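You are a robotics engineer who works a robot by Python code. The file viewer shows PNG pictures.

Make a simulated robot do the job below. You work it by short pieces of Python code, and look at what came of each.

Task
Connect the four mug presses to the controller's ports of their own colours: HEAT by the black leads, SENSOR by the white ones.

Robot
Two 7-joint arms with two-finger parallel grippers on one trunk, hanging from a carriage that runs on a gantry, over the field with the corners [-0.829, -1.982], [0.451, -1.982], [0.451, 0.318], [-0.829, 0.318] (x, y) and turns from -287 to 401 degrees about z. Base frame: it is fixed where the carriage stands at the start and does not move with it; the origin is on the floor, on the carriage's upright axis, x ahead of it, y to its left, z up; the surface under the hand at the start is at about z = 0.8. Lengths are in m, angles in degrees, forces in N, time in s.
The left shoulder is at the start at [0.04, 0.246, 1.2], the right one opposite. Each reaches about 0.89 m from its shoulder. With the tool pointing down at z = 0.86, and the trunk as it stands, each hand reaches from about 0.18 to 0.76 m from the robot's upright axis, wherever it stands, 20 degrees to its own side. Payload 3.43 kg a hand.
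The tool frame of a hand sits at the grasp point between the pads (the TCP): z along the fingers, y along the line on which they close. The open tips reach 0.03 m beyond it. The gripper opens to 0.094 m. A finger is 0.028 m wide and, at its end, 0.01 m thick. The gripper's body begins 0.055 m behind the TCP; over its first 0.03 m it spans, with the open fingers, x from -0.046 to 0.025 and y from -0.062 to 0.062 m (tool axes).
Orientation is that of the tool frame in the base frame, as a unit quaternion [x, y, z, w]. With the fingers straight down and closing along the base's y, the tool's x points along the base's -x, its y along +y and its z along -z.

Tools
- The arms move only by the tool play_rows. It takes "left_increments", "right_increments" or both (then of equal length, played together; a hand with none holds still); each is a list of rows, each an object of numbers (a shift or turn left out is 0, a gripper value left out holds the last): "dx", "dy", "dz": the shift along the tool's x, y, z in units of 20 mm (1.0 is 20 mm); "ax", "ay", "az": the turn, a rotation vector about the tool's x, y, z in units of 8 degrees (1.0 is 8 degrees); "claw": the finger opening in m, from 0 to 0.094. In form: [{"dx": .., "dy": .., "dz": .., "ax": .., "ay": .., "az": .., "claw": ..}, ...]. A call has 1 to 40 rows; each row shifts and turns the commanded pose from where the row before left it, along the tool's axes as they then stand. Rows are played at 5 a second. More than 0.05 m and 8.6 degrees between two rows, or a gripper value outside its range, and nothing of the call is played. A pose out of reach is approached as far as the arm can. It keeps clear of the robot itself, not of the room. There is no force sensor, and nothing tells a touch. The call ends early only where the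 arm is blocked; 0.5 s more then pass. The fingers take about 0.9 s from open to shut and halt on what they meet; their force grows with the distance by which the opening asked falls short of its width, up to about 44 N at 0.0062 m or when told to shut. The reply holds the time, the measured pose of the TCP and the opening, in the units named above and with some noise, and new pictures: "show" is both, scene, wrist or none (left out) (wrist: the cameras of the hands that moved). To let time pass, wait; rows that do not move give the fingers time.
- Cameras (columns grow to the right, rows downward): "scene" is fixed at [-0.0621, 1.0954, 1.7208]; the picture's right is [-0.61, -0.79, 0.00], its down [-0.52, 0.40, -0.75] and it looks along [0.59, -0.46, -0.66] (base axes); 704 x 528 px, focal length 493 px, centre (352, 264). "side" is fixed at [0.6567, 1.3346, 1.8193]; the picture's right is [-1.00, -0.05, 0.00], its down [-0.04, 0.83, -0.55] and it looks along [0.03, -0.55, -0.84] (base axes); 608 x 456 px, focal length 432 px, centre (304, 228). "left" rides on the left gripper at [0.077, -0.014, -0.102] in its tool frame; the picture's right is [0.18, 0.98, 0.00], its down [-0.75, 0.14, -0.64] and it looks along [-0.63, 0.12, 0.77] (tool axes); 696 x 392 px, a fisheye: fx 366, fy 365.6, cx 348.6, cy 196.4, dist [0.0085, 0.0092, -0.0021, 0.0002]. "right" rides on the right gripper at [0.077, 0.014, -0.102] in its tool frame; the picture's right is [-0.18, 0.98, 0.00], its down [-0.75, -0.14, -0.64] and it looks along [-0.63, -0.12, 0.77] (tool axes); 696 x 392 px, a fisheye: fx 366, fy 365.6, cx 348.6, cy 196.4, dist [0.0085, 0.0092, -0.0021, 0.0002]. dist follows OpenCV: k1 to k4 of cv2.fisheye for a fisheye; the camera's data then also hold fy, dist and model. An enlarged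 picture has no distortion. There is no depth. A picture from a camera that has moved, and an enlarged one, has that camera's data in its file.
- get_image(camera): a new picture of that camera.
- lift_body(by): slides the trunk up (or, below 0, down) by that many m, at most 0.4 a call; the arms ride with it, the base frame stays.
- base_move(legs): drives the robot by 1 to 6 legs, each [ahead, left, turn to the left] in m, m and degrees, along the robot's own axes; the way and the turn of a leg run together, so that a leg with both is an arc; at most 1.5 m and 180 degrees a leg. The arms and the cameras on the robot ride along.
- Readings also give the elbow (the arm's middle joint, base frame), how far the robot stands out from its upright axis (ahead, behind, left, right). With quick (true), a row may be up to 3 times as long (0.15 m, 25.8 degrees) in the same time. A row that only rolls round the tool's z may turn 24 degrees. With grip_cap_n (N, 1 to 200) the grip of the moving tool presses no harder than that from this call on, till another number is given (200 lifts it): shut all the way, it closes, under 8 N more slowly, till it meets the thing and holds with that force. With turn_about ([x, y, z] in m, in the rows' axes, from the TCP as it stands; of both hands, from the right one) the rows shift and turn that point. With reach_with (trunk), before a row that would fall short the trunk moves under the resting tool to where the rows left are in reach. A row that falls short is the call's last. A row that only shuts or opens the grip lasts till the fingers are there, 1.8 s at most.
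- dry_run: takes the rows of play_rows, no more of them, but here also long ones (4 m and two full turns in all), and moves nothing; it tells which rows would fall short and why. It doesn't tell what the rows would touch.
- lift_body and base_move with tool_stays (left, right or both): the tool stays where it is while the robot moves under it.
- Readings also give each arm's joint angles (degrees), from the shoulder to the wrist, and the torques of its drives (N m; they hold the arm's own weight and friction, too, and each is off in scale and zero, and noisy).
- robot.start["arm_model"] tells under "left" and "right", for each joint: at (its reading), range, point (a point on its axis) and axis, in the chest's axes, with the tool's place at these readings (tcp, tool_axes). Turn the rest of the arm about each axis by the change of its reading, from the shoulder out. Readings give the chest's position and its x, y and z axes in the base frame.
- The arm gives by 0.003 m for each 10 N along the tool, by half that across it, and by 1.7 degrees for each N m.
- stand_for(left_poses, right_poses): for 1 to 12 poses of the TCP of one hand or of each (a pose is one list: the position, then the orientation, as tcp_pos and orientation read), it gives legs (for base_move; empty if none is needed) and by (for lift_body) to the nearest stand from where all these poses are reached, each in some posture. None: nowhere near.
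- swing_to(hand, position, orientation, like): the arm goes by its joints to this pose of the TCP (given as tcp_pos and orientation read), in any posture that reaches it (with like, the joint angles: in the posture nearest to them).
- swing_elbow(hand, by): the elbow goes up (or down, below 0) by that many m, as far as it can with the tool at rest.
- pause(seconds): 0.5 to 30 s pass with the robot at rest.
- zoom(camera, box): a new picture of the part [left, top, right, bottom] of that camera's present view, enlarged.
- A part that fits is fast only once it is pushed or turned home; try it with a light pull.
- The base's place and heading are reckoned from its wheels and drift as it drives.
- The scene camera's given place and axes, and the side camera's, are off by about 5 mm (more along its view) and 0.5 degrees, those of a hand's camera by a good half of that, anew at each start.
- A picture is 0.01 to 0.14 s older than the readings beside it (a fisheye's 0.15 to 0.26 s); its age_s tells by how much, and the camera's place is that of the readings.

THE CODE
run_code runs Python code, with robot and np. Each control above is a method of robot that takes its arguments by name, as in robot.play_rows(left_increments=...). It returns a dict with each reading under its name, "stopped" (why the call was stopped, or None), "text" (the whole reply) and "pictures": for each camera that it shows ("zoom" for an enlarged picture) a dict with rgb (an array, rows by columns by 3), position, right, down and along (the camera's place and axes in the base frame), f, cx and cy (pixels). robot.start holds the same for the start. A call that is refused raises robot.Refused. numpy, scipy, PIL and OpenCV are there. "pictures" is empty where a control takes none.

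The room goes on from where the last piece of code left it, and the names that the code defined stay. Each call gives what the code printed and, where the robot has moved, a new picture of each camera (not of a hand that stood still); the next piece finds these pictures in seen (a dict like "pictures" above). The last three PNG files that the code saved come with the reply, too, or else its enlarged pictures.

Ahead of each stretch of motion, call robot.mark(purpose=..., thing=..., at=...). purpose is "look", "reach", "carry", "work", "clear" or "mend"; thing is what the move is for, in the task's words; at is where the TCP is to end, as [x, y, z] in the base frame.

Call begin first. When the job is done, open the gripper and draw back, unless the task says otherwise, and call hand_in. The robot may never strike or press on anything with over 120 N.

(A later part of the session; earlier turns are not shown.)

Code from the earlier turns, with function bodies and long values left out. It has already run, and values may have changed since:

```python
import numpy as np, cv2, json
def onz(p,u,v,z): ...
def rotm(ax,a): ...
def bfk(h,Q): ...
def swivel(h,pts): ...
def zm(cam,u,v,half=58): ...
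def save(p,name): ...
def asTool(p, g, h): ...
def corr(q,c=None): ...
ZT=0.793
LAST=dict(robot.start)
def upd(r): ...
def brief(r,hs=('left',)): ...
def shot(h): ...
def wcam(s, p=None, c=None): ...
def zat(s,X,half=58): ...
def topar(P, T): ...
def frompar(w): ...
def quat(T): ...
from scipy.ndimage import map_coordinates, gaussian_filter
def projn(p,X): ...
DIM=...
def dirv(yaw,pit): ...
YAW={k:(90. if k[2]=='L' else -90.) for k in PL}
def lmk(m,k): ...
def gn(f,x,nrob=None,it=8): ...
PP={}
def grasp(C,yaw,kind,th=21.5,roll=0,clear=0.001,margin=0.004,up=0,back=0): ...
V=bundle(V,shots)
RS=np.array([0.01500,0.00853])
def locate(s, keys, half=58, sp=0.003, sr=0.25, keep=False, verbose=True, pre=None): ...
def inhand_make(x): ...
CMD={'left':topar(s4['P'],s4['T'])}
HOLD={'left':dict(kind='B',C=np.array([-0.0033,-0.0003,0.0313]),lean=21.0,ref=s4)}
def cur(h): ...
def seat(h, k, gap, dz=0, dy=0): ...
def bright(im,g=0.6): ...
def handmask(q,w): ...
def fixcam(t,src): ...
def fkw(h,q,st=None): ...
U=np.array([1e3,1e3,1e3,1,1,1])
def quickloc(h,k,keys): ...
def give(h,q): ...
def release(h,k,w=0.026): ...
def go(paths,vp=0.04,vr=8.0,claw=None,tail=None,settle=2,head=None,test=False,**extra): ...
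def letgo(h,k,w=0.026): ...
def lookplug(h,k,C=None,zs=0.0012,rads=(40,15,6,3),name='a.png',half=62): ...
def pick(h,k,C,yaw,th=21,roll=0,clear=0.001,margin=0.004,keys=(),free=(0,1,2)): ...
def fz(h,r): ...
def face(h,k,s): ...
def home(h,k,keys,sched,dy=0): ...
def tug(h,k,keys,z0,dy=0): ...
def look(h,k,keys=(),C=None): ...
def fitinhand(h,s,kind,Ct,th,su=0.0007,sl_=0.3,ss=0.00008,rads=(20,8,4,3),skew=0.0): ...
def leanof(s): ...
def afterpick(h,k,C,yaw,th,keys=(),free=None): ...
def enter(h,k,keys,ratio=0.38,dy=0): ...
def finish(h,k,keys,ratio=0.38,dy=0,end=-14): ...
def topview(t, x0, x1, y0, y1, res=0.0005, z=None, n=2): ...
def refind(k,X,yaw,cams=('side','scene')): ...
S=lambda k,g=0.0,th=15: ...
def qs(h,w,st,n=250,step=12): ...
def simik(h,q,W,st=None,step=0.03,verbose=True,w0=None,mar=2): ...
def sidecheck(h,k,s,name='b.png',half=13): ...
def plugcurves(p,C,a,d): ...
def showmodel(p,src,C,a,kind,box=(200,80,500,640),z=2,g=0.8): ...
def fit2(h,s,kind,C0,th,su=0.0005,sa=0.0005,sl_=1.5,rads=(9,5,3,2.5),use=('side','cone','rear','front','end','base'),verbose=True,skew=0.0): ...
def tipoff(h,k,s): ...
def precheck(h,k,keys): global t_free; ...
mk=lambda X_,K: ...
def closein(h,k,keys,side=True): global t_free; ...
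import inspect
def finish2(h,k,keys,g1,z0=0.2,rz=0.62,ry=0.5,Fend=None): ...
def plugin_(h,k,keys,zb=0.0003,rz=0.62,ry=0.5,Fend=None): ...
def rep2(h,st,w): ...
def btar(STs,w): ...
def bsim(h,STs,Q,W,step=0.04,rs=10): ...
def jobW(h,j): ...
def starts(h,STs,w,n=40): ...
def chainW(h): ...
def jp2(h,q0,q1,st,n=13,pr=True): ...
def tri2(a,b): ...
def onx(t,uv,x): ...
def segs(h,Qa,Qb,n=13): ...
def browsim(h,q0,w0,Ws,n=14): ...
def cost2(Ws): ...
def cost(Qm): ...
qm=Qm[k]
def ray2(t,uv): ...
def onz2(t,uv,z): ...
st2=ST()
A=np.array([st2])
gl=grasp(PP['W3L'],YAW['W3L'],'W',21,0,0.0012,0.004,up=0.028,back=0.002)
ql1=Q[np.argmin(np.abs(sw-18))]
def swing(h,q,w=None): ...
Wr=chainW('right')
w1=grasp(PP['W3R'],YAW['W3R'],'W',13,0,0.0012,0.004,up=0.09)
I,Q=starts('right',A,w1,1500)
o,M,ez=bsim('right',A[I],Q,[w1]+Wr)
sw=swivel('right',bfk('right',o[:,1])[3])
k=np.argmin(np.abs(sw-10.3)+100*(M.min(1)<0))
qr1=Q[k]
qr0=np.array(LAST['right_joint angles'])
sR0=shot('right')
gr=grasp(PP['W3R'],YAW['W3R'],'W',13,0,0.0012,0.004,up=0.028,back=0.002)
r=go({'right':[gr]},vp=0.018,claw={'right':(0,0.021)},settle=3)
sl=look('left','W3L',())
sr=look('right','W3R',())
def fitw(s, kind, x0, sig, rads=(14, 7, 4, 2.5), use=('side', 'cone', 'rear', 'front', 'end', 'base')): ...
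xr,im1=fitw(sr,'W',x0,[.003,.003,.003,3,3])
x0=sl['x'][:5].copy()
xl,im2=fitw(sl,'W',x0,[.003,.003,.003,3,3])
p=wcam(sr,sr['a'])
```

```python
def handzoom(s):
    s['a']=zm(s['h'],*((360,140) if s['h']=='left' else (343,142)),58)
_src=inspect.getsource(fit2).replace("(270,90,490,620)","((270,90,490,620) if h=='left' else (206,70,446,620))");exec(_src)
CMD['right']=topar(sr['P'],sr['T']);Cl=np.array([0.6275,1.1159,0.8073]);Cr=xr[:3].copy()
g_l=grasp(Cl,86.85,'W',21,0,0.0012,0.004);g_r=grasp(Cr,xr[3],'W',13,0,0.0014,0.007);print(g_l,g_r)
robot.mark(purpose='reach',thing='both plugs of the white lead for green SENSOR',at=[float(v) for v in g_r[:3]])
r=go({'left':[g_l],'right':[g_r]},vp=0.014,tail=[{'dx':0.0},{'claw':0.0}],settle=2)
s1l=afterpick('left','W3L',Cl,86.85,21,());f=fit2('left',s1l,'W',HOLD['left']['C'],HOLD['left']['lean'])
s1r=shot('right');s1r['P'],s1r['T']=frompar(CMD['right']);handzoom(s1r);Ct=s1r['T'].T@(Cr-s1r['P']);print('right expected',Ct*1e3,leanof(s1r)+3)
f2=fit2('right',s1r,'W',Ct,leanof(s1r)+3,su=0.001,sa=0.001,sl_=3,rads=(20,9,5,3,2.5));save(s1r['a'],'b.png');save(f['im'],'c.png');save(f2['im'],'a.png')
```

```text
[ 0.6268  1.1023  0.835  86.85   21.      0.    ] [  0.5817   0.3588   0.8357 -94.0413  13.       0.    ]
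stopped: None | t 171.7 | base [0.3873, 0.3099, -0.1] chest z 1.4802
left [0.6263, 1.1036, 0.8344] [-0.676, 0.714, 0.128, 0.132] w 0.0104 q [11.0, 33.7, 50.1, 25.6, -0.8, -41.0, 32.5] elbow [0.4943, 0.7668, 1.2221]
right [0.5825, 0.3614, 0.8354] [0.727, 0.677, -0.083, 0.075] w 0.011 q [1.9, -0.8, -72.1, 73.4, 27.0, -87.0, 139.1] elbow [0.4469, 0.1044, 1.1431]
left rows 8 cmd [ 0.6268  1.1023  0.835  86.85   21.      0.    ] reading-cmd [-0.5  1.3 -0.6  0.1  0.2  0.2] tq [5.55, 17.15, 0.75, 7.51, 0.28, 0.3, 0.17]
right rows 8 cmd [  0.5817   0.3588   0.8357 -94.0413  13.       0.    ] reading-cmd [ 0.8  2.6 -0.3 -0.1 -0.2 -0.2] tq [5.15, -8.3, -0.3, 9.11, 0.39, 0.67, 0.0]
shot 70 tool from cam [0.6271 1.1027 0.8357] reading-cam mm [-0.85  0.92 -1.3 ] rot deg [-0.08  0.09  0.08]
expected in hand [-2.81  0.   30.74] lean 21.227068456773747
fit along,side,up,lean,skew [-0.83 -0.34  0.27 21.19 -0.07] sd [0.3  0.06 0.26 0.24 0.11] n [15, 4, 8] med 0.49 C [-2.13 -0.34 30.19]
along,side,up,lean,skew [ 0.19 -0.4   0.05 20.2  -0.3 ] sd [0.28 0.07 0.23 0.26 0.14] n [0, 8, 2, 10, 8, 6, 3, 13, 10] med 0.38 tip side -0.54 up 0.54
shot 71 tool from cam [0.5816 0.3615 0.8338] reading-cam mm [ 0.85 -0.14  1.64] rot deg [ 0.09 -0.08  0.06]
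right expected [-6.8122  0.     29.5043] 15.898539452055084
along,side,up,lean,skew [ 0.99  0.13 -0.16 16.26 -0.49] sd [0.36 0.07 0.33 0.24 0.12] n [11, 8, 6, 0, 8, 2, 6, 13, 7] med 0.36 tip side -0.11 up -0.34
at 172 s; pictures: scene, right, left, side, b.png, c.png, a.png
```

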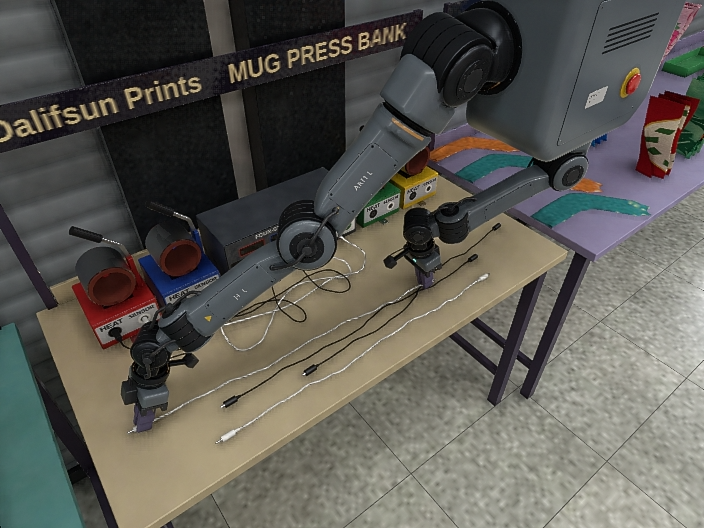

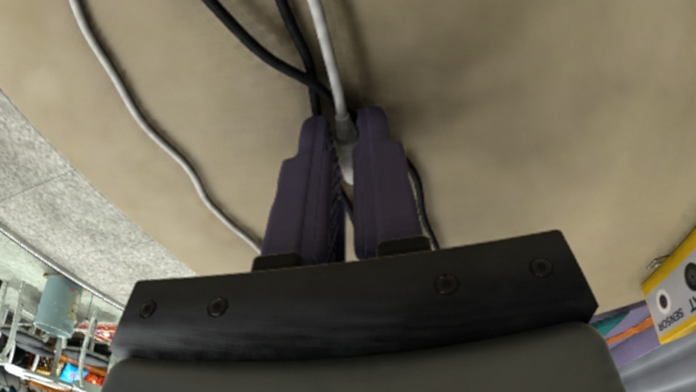

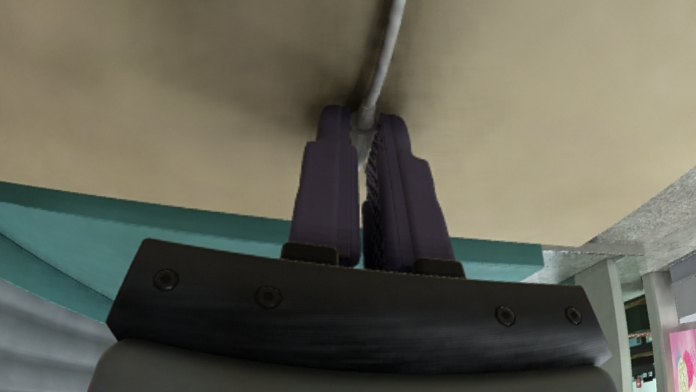

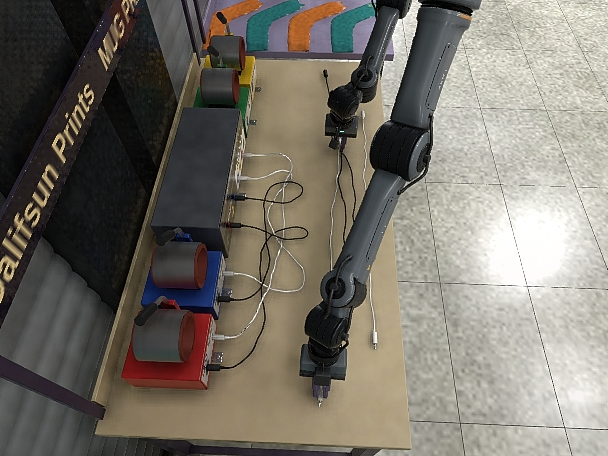

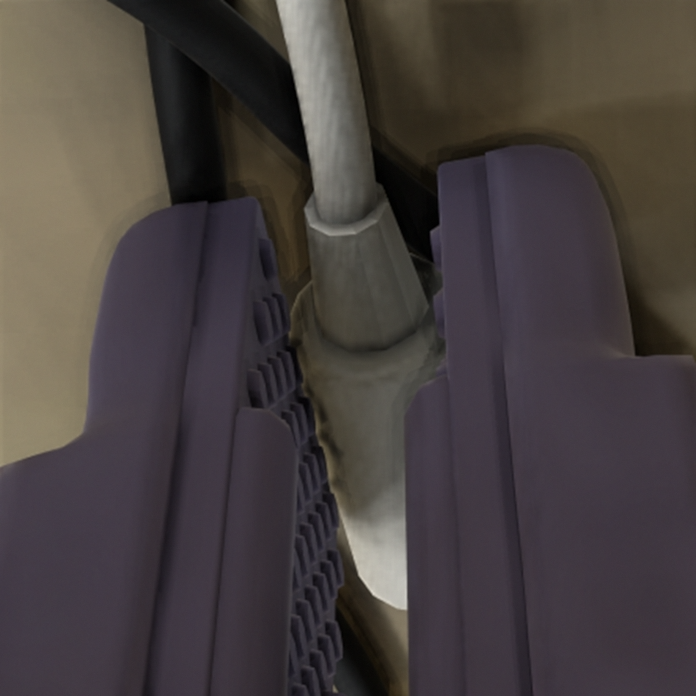

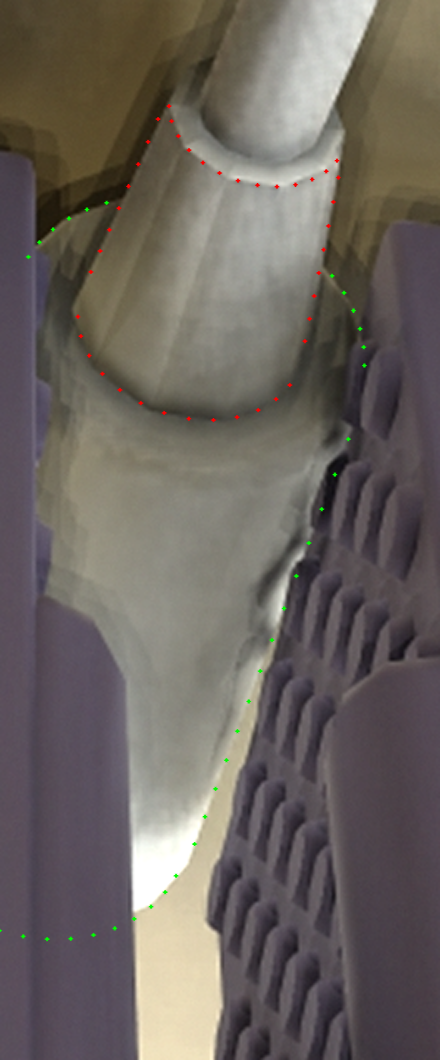

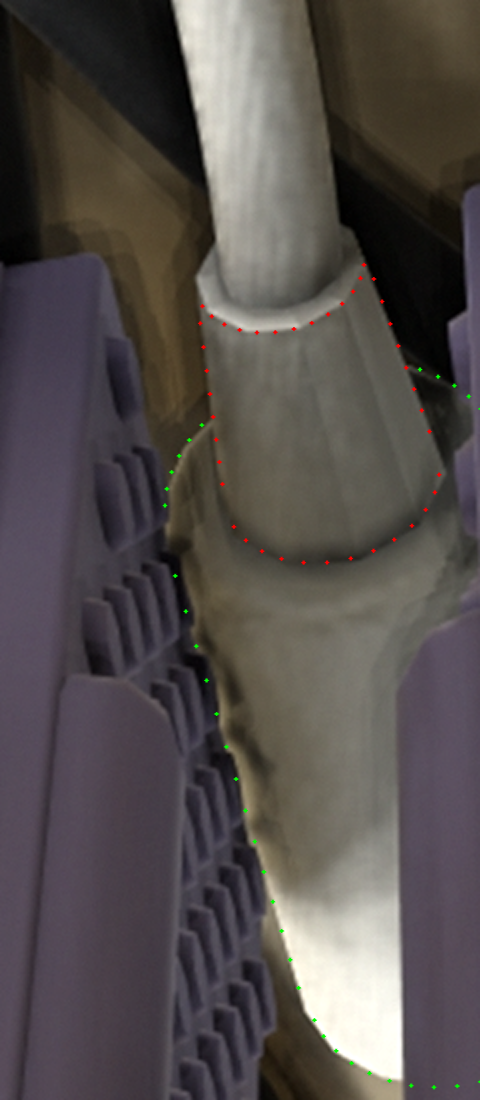

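```python
th_=np.radians(f2['lean']);upv=np.array([-np.sin(th_),0,-np.cos(th_)])
C=f2['C']-upv*0.0003;C[1]=0.0;HOLD['right']=dict(kind='W',C=C,lean=f2['lean']+1.0,ref=s1r,name='W3R');print(C,HOLD['right']['lean'])
HOLD['left']['C']=HOLD['left']['C']-np.array([-np.sin(0.37),0,-np.cos(0.37)])*0.0002
def carryW(h,k,mids,lift):
    c=cur(h);e=seat(h,k,DIM[HOLD[h]['kind']]['pin']+0.008);return [c+np.r_[lift,0,0,0]]+[np.r_[m,e[4],0] for m in mids]+[e+[-0.045,0,0.012,0,0,0],e+[-0.02,0,0,0,0,0],e]
PL=carryW('left','cgS',[[0.72,0.88,0.95,55],[0.76,0.50,0.94,8]],[0,-0.015,0.07]);PR=carryW('right','pgS',[[0.68,0.27,0.92,-45]],[0,0,0.06])
Ss=go({'left':PL,'right':PR},vp=0.04,settle=4,test=True)
print(np.round(np.linalg.norm(Ss['left'][:,:3]-Ss['right'][:,:3],axis=1),3))
print(np.round(Ss['right'][::3],3));print(np.round(Ss['left'][::3],3))
for h in('left','right'):simik(h,LAST[h+'_joint angles'],list(Ss[h][4::5])+[Ss[h][-1]])
```

```text
[-0.0076  0.      0.0302] 17.26051213383337
test: 27 every row is in reach
[0.745 0.742 0.73  0.711 0.688 0.663 0.638 0.61  0.582 0.553 0.522 0.491 0.459 0.427 0.394 0.361 0.328 0.295 0.262 0.23  0.2   0.173 0.171 0.171]
[[  0.582   0.359   0.836 -94.041  13.      0.   ]
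 [  0.594   0.348   0.883 -88.078  13.518   0.   ]
 [  0.624   0.321   0.906 -73.056  14.823   0.   ]
 [  0.654   0.295   0.912 -58.026  16.019   0.   ]
 [  0.686   0.272   0.911 -42.97   16.836   0.   ]
 [  0.719   0.252   0.904 -27.898  17.23    0.   ]
 [  0.754   0.236   0.891 -12.819  17.261   0.   ]
 [  0.803   0.222   0.871   0.069  17.261   0.   ]]
[[ 0.627  1.102  0.835 86.85  21.     0.   ]
 [ 0.642  1.057  0.899 81.811 21.03   0.   ]
 [ 0.685  0.955  0.933 66.605 21.117  0.   ]
 [ 0.717  0.843  0.944 50.994 21.169  0.   ]
 [ 0.736  0.727  0.946 36.09  21.187  0.   ]
 [ 0.749  0.61   0.941 21.786 21.188  0.   ]
 [ 0.764  0.495  0.927  8.601 21.188  0.   ]
 [ 0.794  0.395  0.878  0.2   21.188  0.   ]]
   [ 0.66  1.02  0.92 77.14] [ -3.  15.  53.  74.  -6. -65.  32.] elbow [0.43 0.67 1.16] err 0.000
   [ 0.72  0.84  0.94 50.99] [-13.   2.  37. 101. -11. -71.  28.] elbow [0.37 0.59 1.15] err 0.000
   [ 0.74  0.65  0.94 26.48] [-24.   8.   4. 112.   0. -70.  27.] elbow [0.32 0.61 1.16] err 0.000
   [0.77 0.46 0.92 4.98] [-10.  16. -33. 102.  16. -68.  26.] elbow [0.4  0.64 1.15] err 0.000
   [0.83 0.39 0.87 0.07] [  2.   7. -36.  81.  13. -61.  25.] elbow [0.47 0.58 1.14] err 0.000
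   [  0.6    0.34   0.89 -83.07] [  7.   6. -76.  88.  25. -97. 134.] elbow [0.47 0.06 1.14] err 0.000
   [  0.65   0.29   0.91 -58.03] [ 10.  14. -73.  96.  14. -96. 116.] elbow [0.49 0.01 1.15] err 0.000
   [  0.71   0.26   0.91 -32.92] [  9.  20. -65.  98.   1. -86.  97.] elbow [ 0.49 -0.03  1.16] err 0.000
   [ 0.77  0.23  0.89 -7.79] [ 10.  22. -55.  92. -16. -71.  79.] elbow [ 0.5  -0.04  1.16] err 0.000
   [0.83 0.22 0.87 0.07] [ 16.  18. -51.  80. -23. -63.  72.] elbow [ 0.54 -0.02  1.17] err 0.000
at 172 s; pictures: scene, side
```

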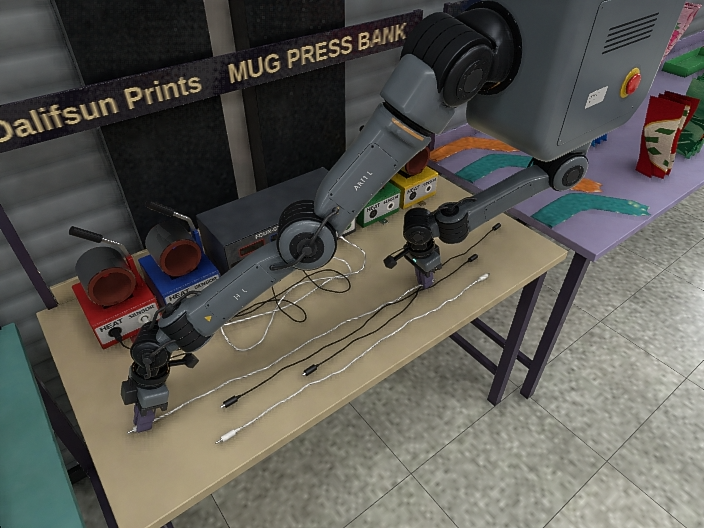

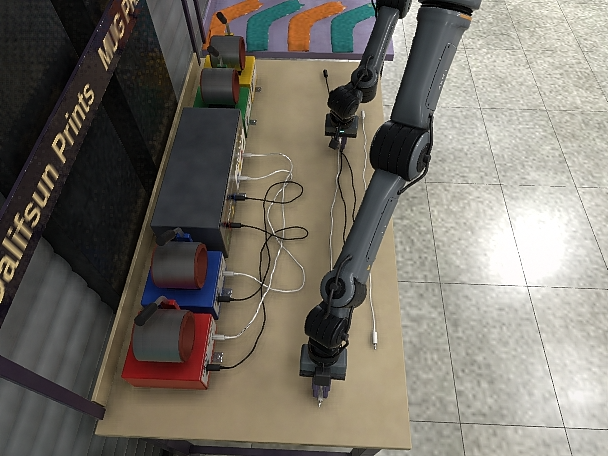

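```python
robot.mark(purpose='carry',thing='white lead to the green SENSOR port and the green press',at=[float(v) for v in PL[-1][:3]])
r=go({'left':PL,'right':PR},vp=0.036,settle=4)
TF={h:np.array(LAST[h+'_joint torques']) for h in('left','right')}
if r:
    sl=precheck('left','cgS',('cyS','pgH','crS','cbS'))
    sr=precheck('right','pgS',('pgH','pyH','pyS'))
```

```text
stopped: None | t 177.6 | base [0.3873, 0.3099, -0.1] chest z 1.4803
left [0.8326, 0.3932, 0.8691] [-0.003, 0.983, 0.0, 0.183] w 0.0104 q [3.2, 7.3, -37.5, 80.6, 11.1, -61.6, 28.3] elbow [0.47, 0.5844, 1.1451]
right [0.8289, 0.2222, 0.8677] [0.0, 0.989, 0.002, 0.151] w 0.011 q [16.2, 18.3, -51.0, 79.3, -23.1, -62.1, 73.2] elbow [0.5387, -0.0186, 1.1695]
left rows 29 cmd [ 0.8307  0.3931  0.8686  0.0686 21.1876  0.    ] reading-cmd [ 1.9  0.1  0.5  0.3 -0.1 -0.1] tq [8.14, -3.56, 1.52, 9.03, 0.24, 0.27, 0.18]
right rows 29 cmd [ 0.8276  0.2222  0.8676  0.0686 17.2605  0.    ] reading-cmd [ 1.3  0.   0.1 -0.   0.1  0.2] tq [11.95, -0.06, 3.12, 10.28, 0.72, 0.48, 0.0]
shot 72 tool from cam [0.8314 0.3929 0.8687] reading-cam mm [1.21 0.26 0.44] rot deg [-0.06  0.02  0.05]
crS not found 42
located [ 0.8314  0.3925  0.8691  0.3195 21.1178 -0.0644] shift mm [ 0.04 -0.48  0.47] deg [-0.06 -0.    0.03] sd [0.15 0.28 0.22] 
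   n [('cyS', 144), ('pgH', 142), ('cbS', 104)] res [ 0.1  0.   0.3 -0.   0.  -0.3 -0.4 -0.1 -0.1]
loc-cmd [ 0.68 -0.66  0.52  0.25 -0.07 -0.06]
along,side,up,lean,skew [ 0.3  -0.39  0.16 20.18 -0.32] sd [0.28 0.07 0.23 0.26 0.14] n [0, 8, 2, 9, 8, 5, 3, 13, 10] med 0.35 tip side -0.55 up 0.66
along,side,up,lean,skew [ 0.3  -0.38  0.13 20.28 -0.15] sd [0.28 0.07 0.23 0.27 0.14] n [0, 7, 2, 10, 7, 3, 3, 12, 13] med 0.38 tip side -0.45 up 0.58
tip [-7.36 -0.52  0.47] give [0.6736 0.0443 0.4691]
side px per mm: x [-5.16 -0.16] y [-0.62  3.78] z [-0.61 -3.68] socket at [251.1 225.2] tip at [289.  222.7]
shot 73 tool from cam [0.8283 0.2226 0.867 ] reading-cam mm [ 0.59 -0.38  0.73] rot deg [ 0.14  0.06 -0.  ]
located [ 0.8288  0.2221  0.8679  0.0803 17.4315  0.1829] shift mm [ 0.52 -0.49  0.95] deg [ 0.1  -0.01  0.04] sd [0.16 0.15 0.24] 
   n [('pgH', 145), ('pyH', 144), ('pyS', 146)] res [ 0.  -0.   0.  -0.   0.2  0.  -0.  -0.2 -0.7]
loc-cmd [ 1.23 -0.07  0.29  0.01  0.17  0.18]
along,side,up,lean,skew [ 0.17  0.1   0.15 16.2  -0.5 ] sd [0.29 0.06 0.25 0.22 0.12] n [11, 8, 6, 0, 8, 1, 6, 13, 7] med 0.38 tip side -0.15 up 0.68
along,side,up,lean,skew [ 0.19  0.15  0.1  16.35 -0.37] sd [0.31 0.06 0.25 0.25 0.13] n [11, 8, 5, 0, 8, 0, 5, 13, 11] med 0.40 tip side -0.04 up 0.55
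tip [-6.69  0.01  0.43] give [ 0.6857 -0.0756  0.4354]
side px per mm: x [-4.82 -0.14] y [-0.54  3.31] z [-0.52 -3.79] socket at [252.5 229.9] tip at [284.6 229.3]
at 178 s; pictures: scene, right, left, side, b.png, c.png, d.png
```

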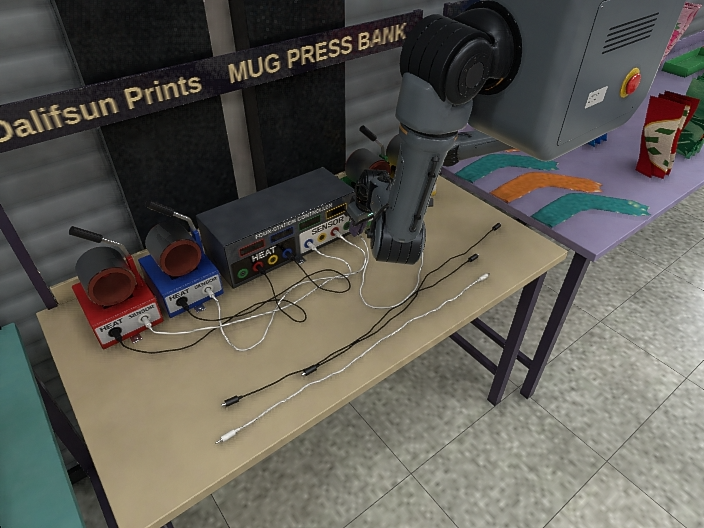

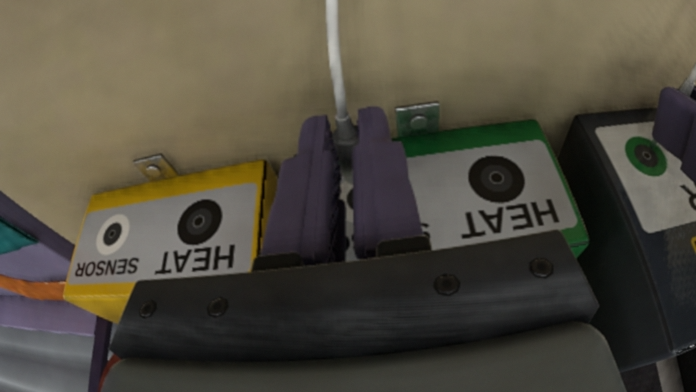

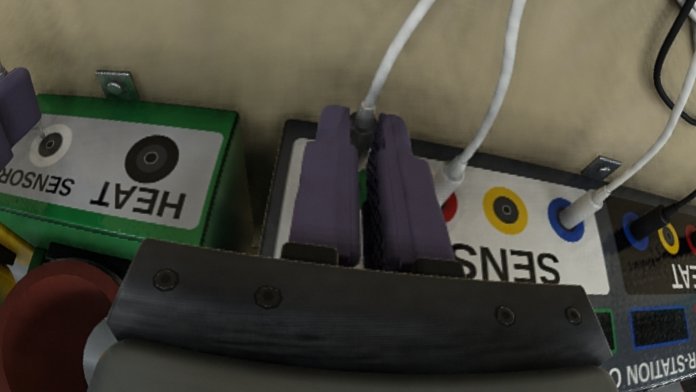

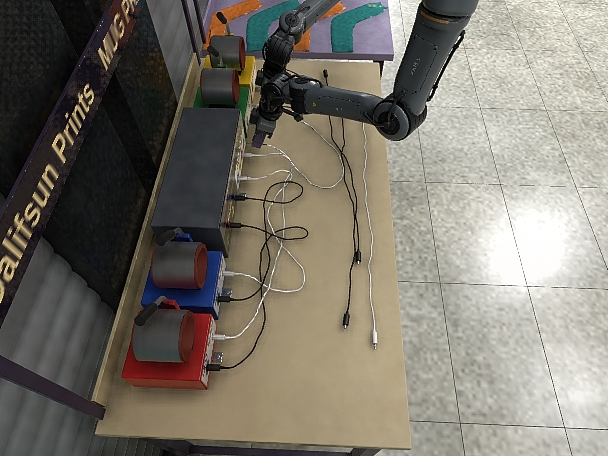

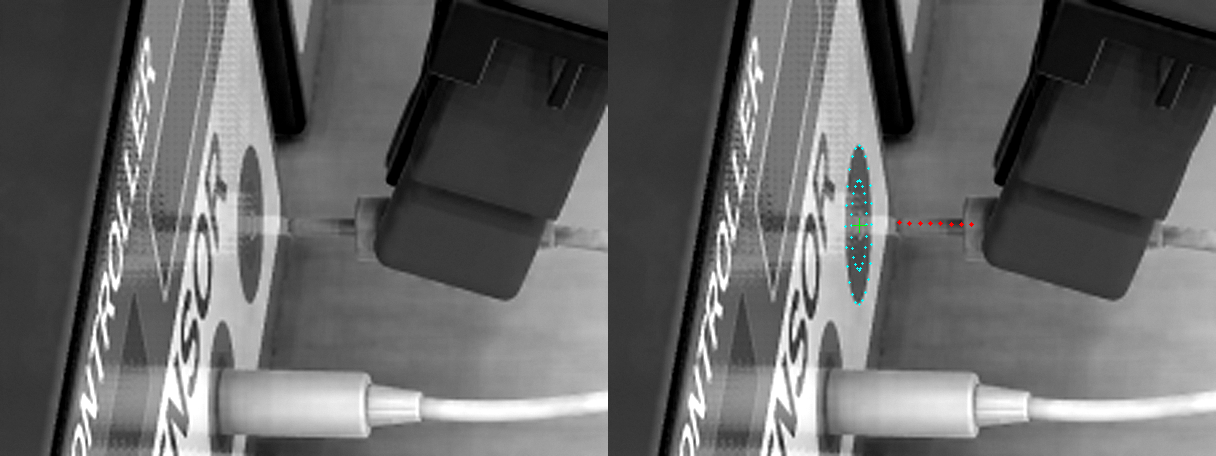

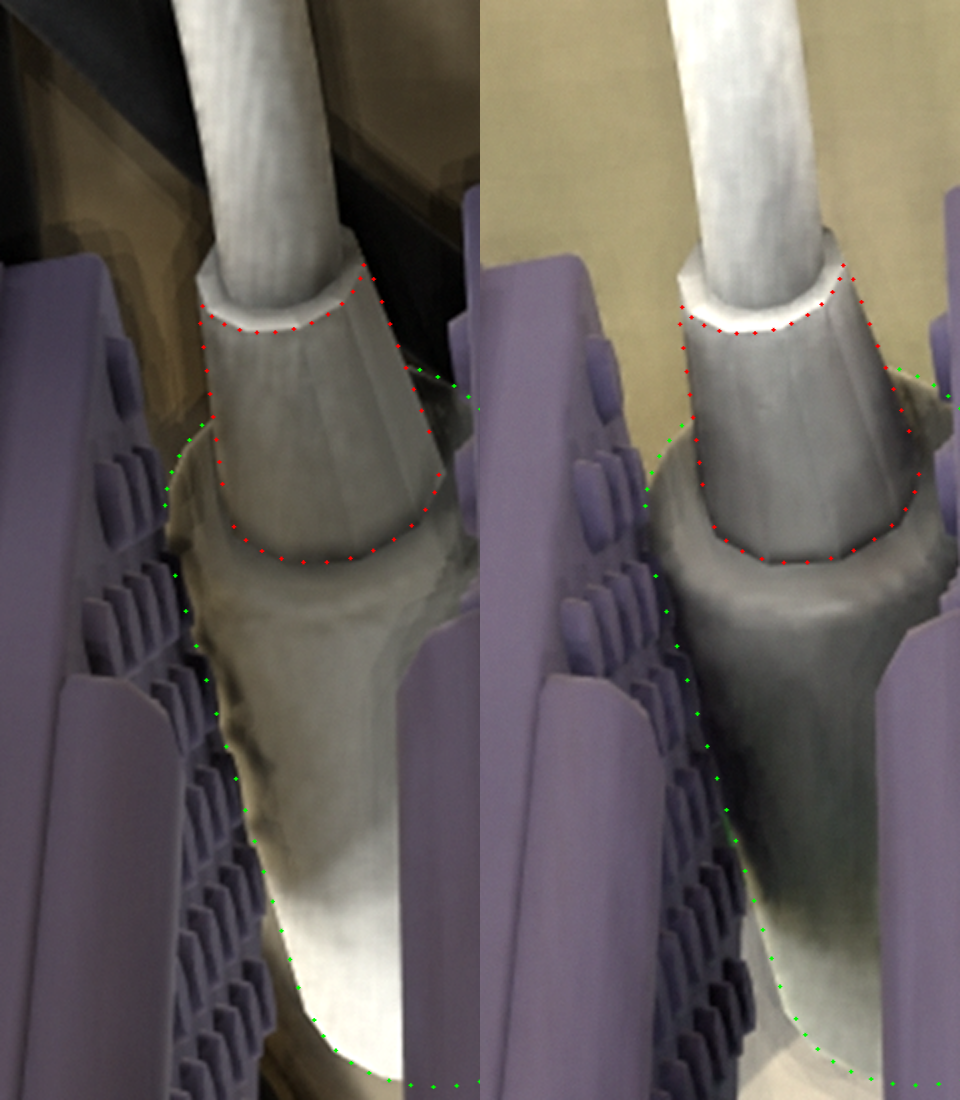

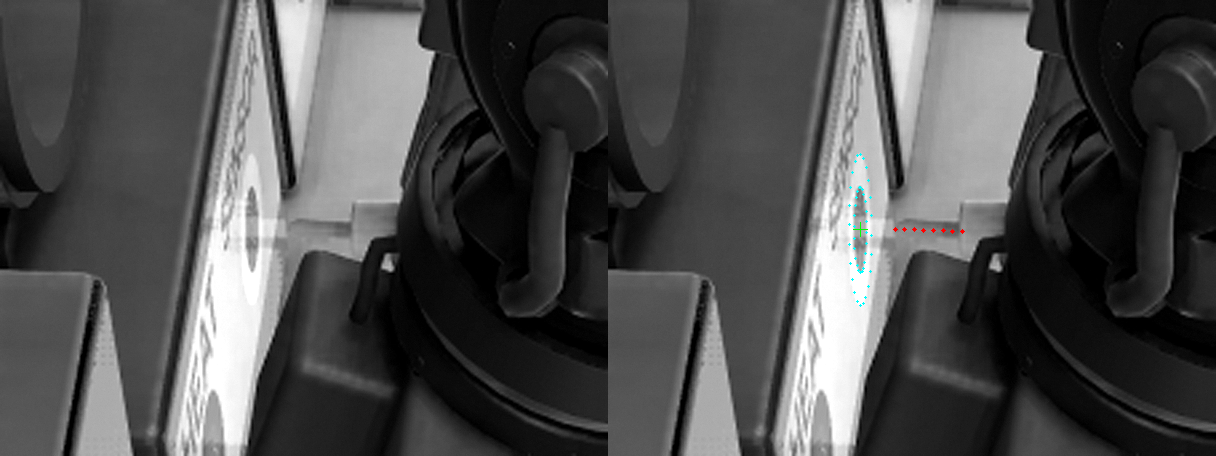

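```python
def cross(so,h,k,s,half=22):
    H=HOLD[h];a_=inhand_make([0,0,0,0,H['lean']])[1];d=DIM[H['kind']];X=lmk(V['m'],k);src=zat(so,X-[0.005,0,0],half);p=wcam(so,src);im=bright(src['rgb']).copy();im2=im.copy()
    C=s['P']+s['T']@H['C'];a=s['T']@a_
    for t in np.arange(0,d['pin']+1e-4,0.002):
        u,v=projn(p,C+a*(d['L']/2+t))[0];cv2.circle(im2,(int(u),int(v)),2,(255,0,0),-1)
    for an in np.radians(np.arange(0,360,15)):
        for R_ in RS:u,v=projn(p,X+R_*np.array([0,np.cos(an),np.sin(an)]))[0];cv2.circle(im2,(int(u),int(v)),1,(0,255,255),-1)
    u,v=projn(p,X)[0];cv2.drawMarker(im2,(int(u),int(v)),(0,255,0),cv2.MARKER_CROSS,15,1);tip=C+a*(d['L']/2+d['pin']);t0=projn(p,tip)[0]
    print('px/mm',[np.round(projn(p,tip+e*1e-3)[0]-t0,2) for e in np.eye(3)],'socket',np.round([u,v],1),'tip',np.round(t0,1));return np.hstack([im,im2])
save(cross(sl,'right','pgS',sr),'a.png');save(cross(sr,'left','cgS',sl,30),'b.png')
```

```text
px/mm [array([12.59, 10.62]), array([18.28,  2.75]), array([-9.84, 12.71])] socket [439.6 408.7] tip [354.3 345.1]
px/mm [array([-8.5 ,  7.92]), array([13.08, -1.94]), array([7.74, 8.8 ])] socket [271.3 400.7] tip [328.7 349.3]
at 178 s; pictures: a.png, b.png
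```

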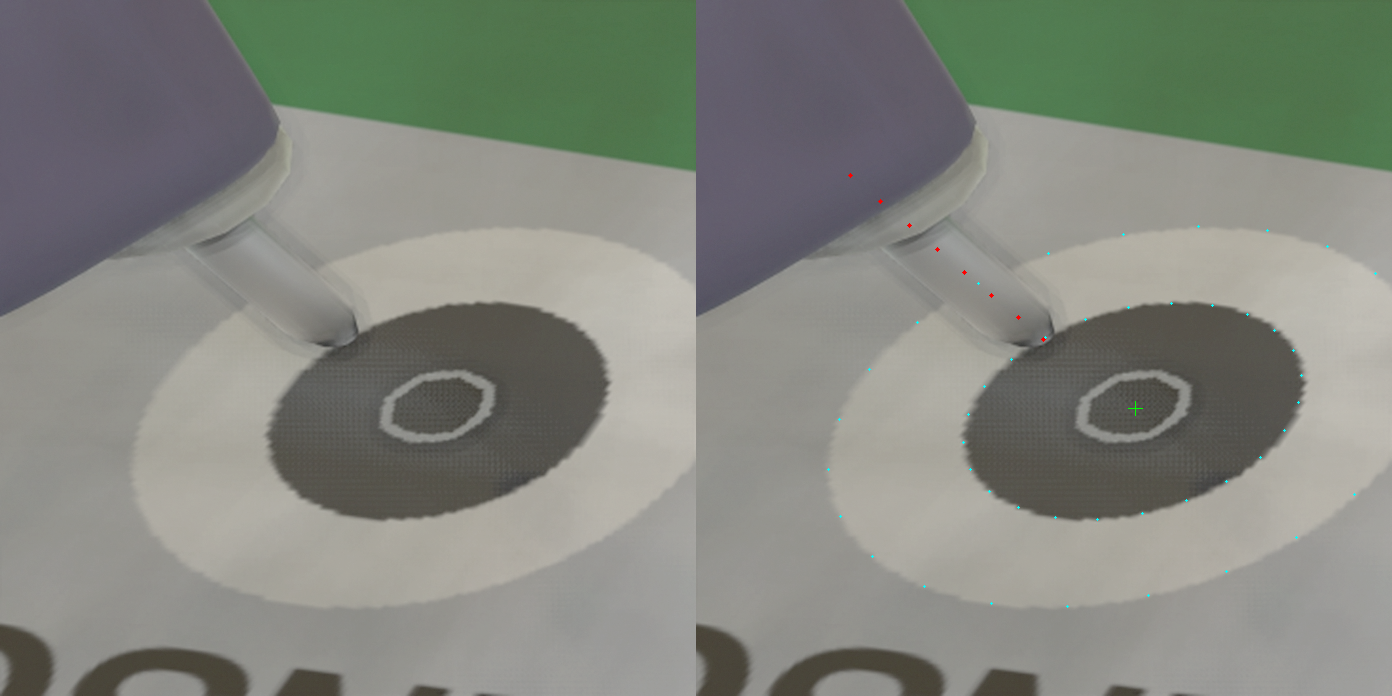

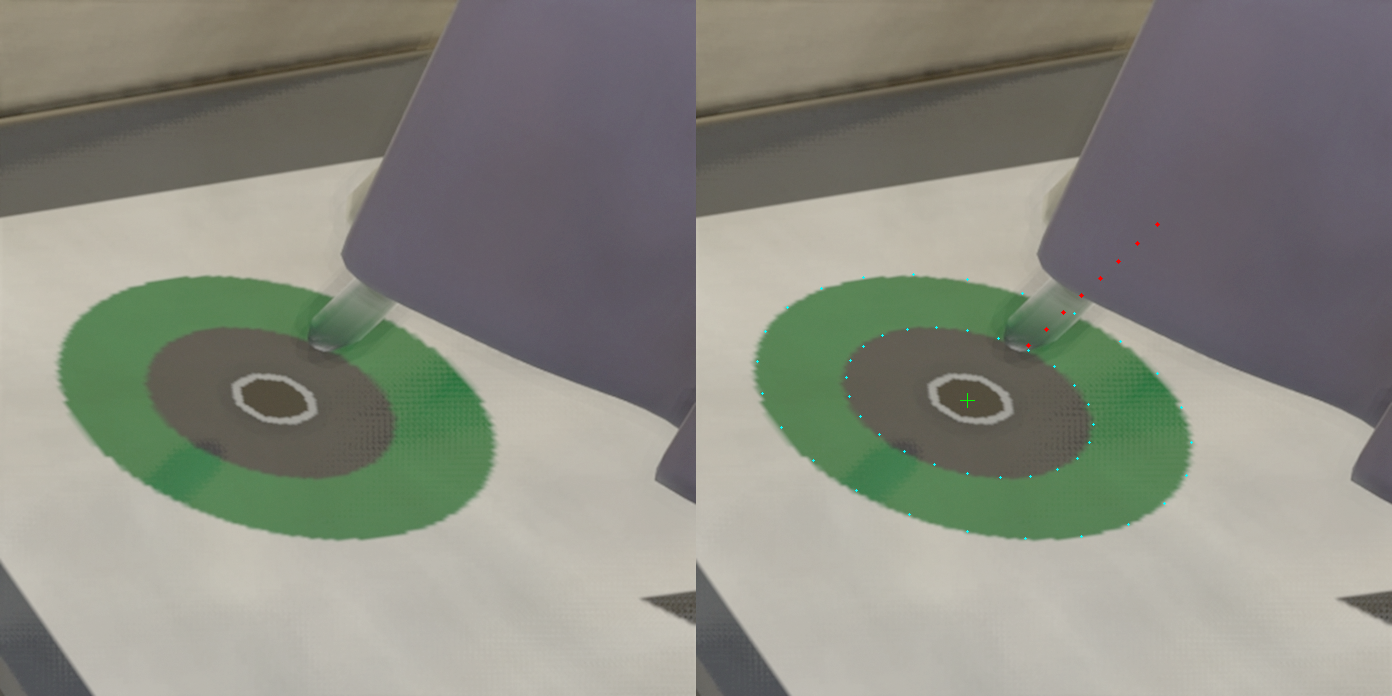

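```python
HOLD['left']['C']=HOLD['left']['C']+sl['T'].T@np.array([0.0008,-0.0001,-0.00085]);print(tipoff('left','cgS',sl))
t_free=TF['left'];kl=('cyS','pgH','cbS')
s=plugin_('left','cgS',kl,zb=0.0005)
```

```text
[-6.557  -0.6221 -0.3798]
stopped None t 178.9 w 0.0104 q [4.5, 6.3, -35.9, 78.9, 9.2, -61.7, 27.8] tq [11.24, -4.58, 2.16, 10.02, 0.51, 0.92, 0.14]
force [ 3.3 -0.6  1.3]
shot 74 tool from cam [0.8436 0.3942 0.8692] reading-cam mm [ 0.12 -0.42  0.66] rot deg [-0.09  0.27  0.07]
face-socket [-10.33  -0.09   0.32] actual-cmd [-2.18  0.12 -0.04 -0.32 -0.3  -0.08]
ratio 0.44 dy 0.03 [[4.7, 1.6], [1.3, 2.5], [-2.0, 3.4], [-5.3, 4.1], [-8.7, 4.2], [-12.0, 5.7]]
stopped None t 180.6 w 0.0104 q [6.4, 4.8, -34.0, 76.5, 7.2, -62.7, 27.3] tq [20.56, -4.12, 5.39, 13.3, 1.54, 3.37, 0.16]
force [16.7 -0.2  2.3]
shot 75 tool from cam [0.8537 0.3951 0.87  ] reading-cam mm [-0.81 -0.68 -0.27] rot deg [0.07 0.02 0.15]
face-socket [-0.13 -0.02  0.19] actual-cmd [-11.26  -0.2   -4.69  -0.5   -1.71  -0.01]
stopped None t 181.7 w 0.0104 q [5.3, 5.9, -35.8, 77.5, 9.5, -60.5, 27.7] tq [6.09, -4.42, -0.19, 7.86, -0.21, -0.58, 0.15]
force [-4.4 -0.8  0.3]
shot 76 tool from cam [0.852  0.3946 0.8683] reading-cam mm [ 0.71 -0.76 -0.  ] rot deg [-0.09  0.05 -0.1 ]
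located [ 0.852   0.3933  0.8693 -0.1015 21.7338 -0.116 ] shift mm [ 0.05 -1.28  1.03] deg [ 0.   -0.   -0.05] sd [0.14 0.23 0.14] 
   n [('cyS', 141), ('pgH', 144), ('cbS', 104)] res [ 0.1  0.   0.3 -0.  -0.  -0.1 -0.3 -0.1 -0.1]
actual-cmd mm [ 3.02  0.13  0.83 -0.17  0.55 -0.12]
plug face - socket mm [-0.13 -0.12  0.13]
at 182 s; pictures: scene, left, side, a.png
```

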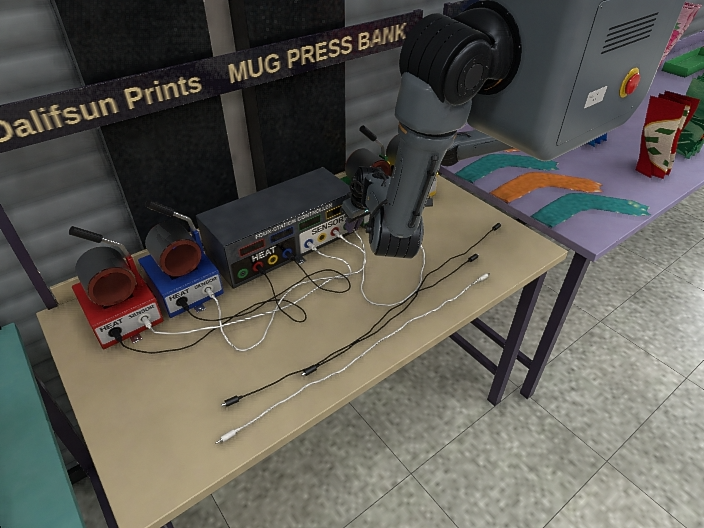

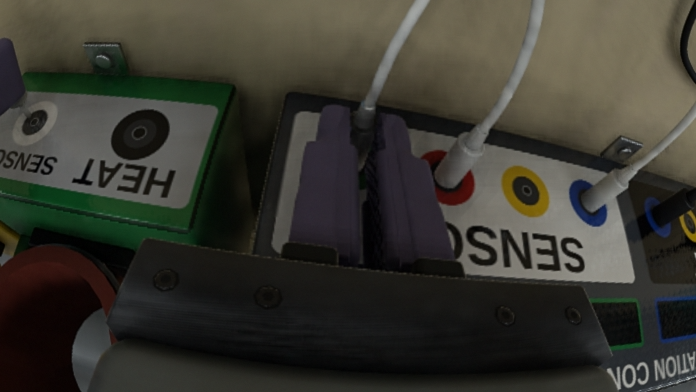

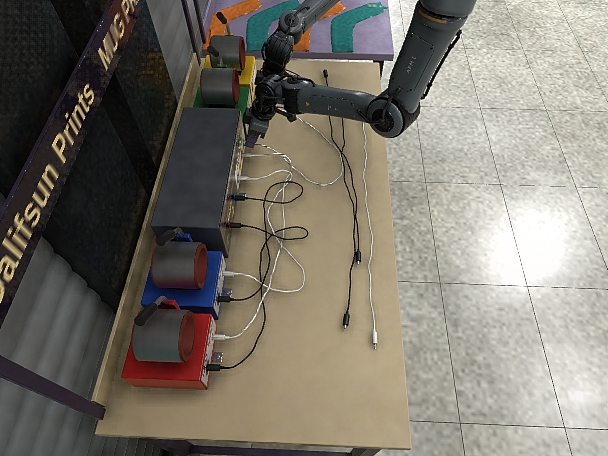

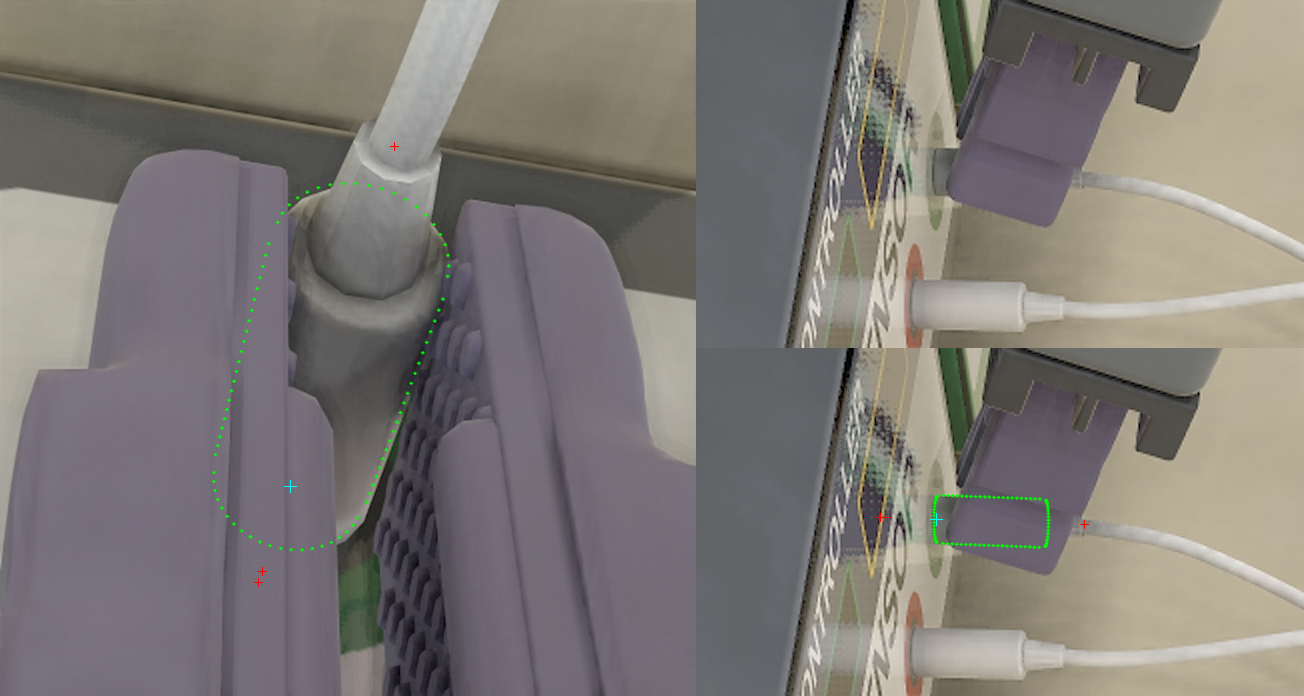

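```python
letgo('left','cgS',0.025);kr=('pgH','pyH','pyS')
t_free=np.array(LAST['right_joint torques']);sr=shot('right');locate(sr,kr,half=45);print('loc-cmd',np.round((topar(sr['P'],sr['T'])-CMD['right'])*U,2),'tip',tipoff('right','pgS',sr))
```

```text
released None 0.0255
shot 77 tool from cam [0.8267 0.2219 0.8653] reading-cam mm [3.03 1.73 2.42] rot deg [ 0.16  0.06 -0.01]
located [ 0.829   0.2227  0.8678  0.0887 17.3352  0.1844] shift mm [2.31 0.79 2.49] deg [ 0.11 -0.02  0.05] sd [0.16 0.15 0.24] 
   n [('pgH', 145), ('pyH', 144), ('pyS', 145)] res [ 0.1  0.1 -0.3 -0.2 -0.2 -0.3  0.1  0.2 -0.5]
loc-cmd [ 0.15  0.58 -0.15  0.01 -0.1   0.  ] tip [-6.5886  0.5974  0.1985]
at 183 s; pictures: scene, left, side, 727_zoom.png, 728_zoom.png, 729_zoom.png
```

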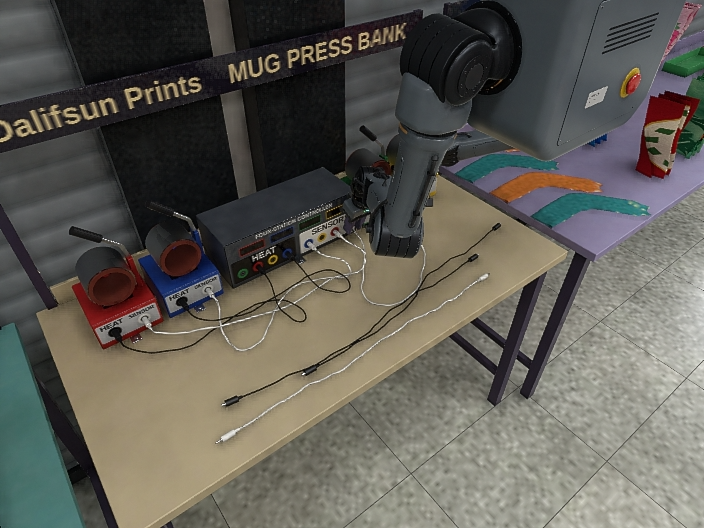

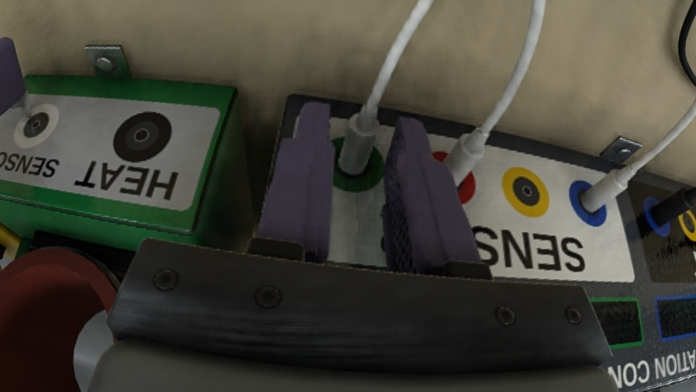

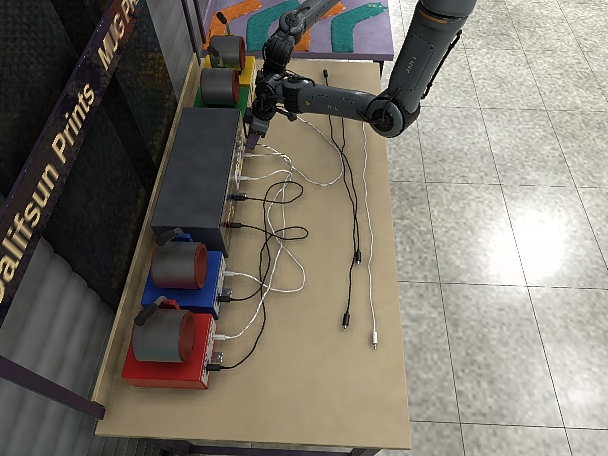

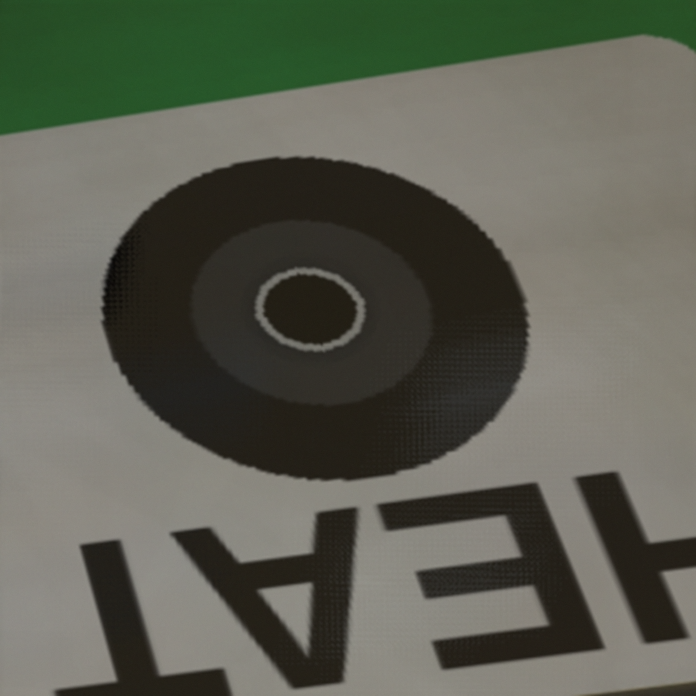

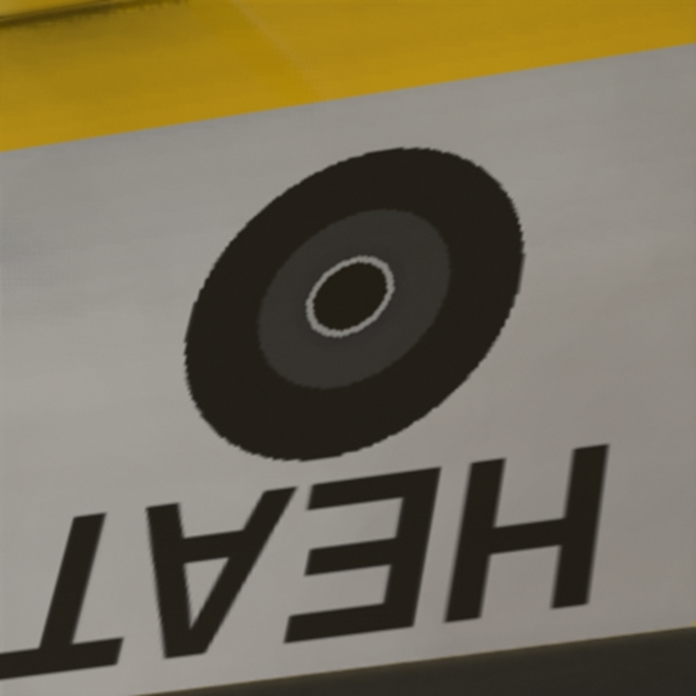

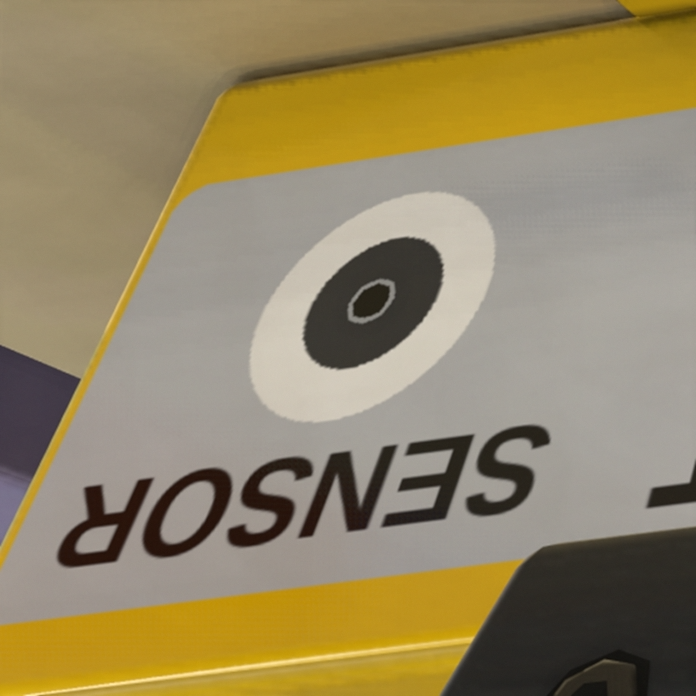

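```python
w=topar(sr['P'],sr['T']);CMD['right'][:3]=CMD['right'][:3]*0.25+w[:3]*0.75
s=plugin_('right','pgS',kr,zb=0.0003)
```

```text
stopped None t 184.4 w 0.0109 q [17.4, 17.0, -50.1, 76.8, -23.8, -61.6, 72.5] tq [14.06, -0.42, 4.13, 8.66, 1.07, 0.68, 0.04]
force [ 3.7  0.4 -3. ]
shot 78 tool from cam [0.8399 0.2234 0.8671] reading-cam mm [-0.75 -0.94 -0.56] rot deg [0.07 0.11 0.08]
face-socket [-10.14   0.28  -0.34] actual-cmd [-2.14  0.27 -0.63 -0.06 -0.01  0.1 ]
ratio 0.40 dy -0.05 [[4.7, 1.3], [1.3, 2.1], [-2.0, 3.0], [-5.4, 3.6], [-8.7, 3.7], [-12.1, 5.1]]
stopped None t 186.1 w 0.0109 q [18.7, 15.1, -47.6, 73.8, -26.6, -61.9, 71.6] tq [23.99, -0.59, 7.97, 11.62, 3.53, 1.64, -0.01]
force [16.7  0.8  0.3]
shot 79 tool from cam [0.8485 0.2234 0.8678] reading-cam mm [ 2.68 -1.77 -1.2 ] rot deg [ 0.   -0.02 -0.06]
face-socket [ 0.11  0.13 -0.37] actual-cmd [-11.32   0.71  -4.72   0.25  -1.4   -0.14]
stopped None t 187.2 w 0.0109 q [18.1, 16.5, -49.9, 75.4, -23.2, -60.8, 71.6] tq [10.33, -0.27, 1.75, 8.19, 0.02, 0.18, 0.0]
force [-3.1 -0.1 -1.9]
shot 80 tool from cam [0.8489 0.2237 0.8654] reading-cam mm [ 1.99 -0.47  1.1 ] rot deg [-0.04 -0.05  0.03]
located [ 0.8499  0.2222  0.867   0.0345 17.6764  0.1924] shift mm [ 0.97 -1.46  1.59] deg [ 0.04 -0.01  0.05] sd [0.15 0.11 0.15] 
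   n [('pgH', 145), ('pyH', 144), ('pyS', 144)] res [ 0.  -0.1 -0.1 -0.   0.3  0.1 -0.  -0.3 -0.8]
actual-cmd mm [ 3.24 -0.15  0.42 -0.03  0.42  0.19]
plug face - socket mm [-0.02  0.1  -0.42]
at 187 s; pictures: scene, right, side, a.png
```

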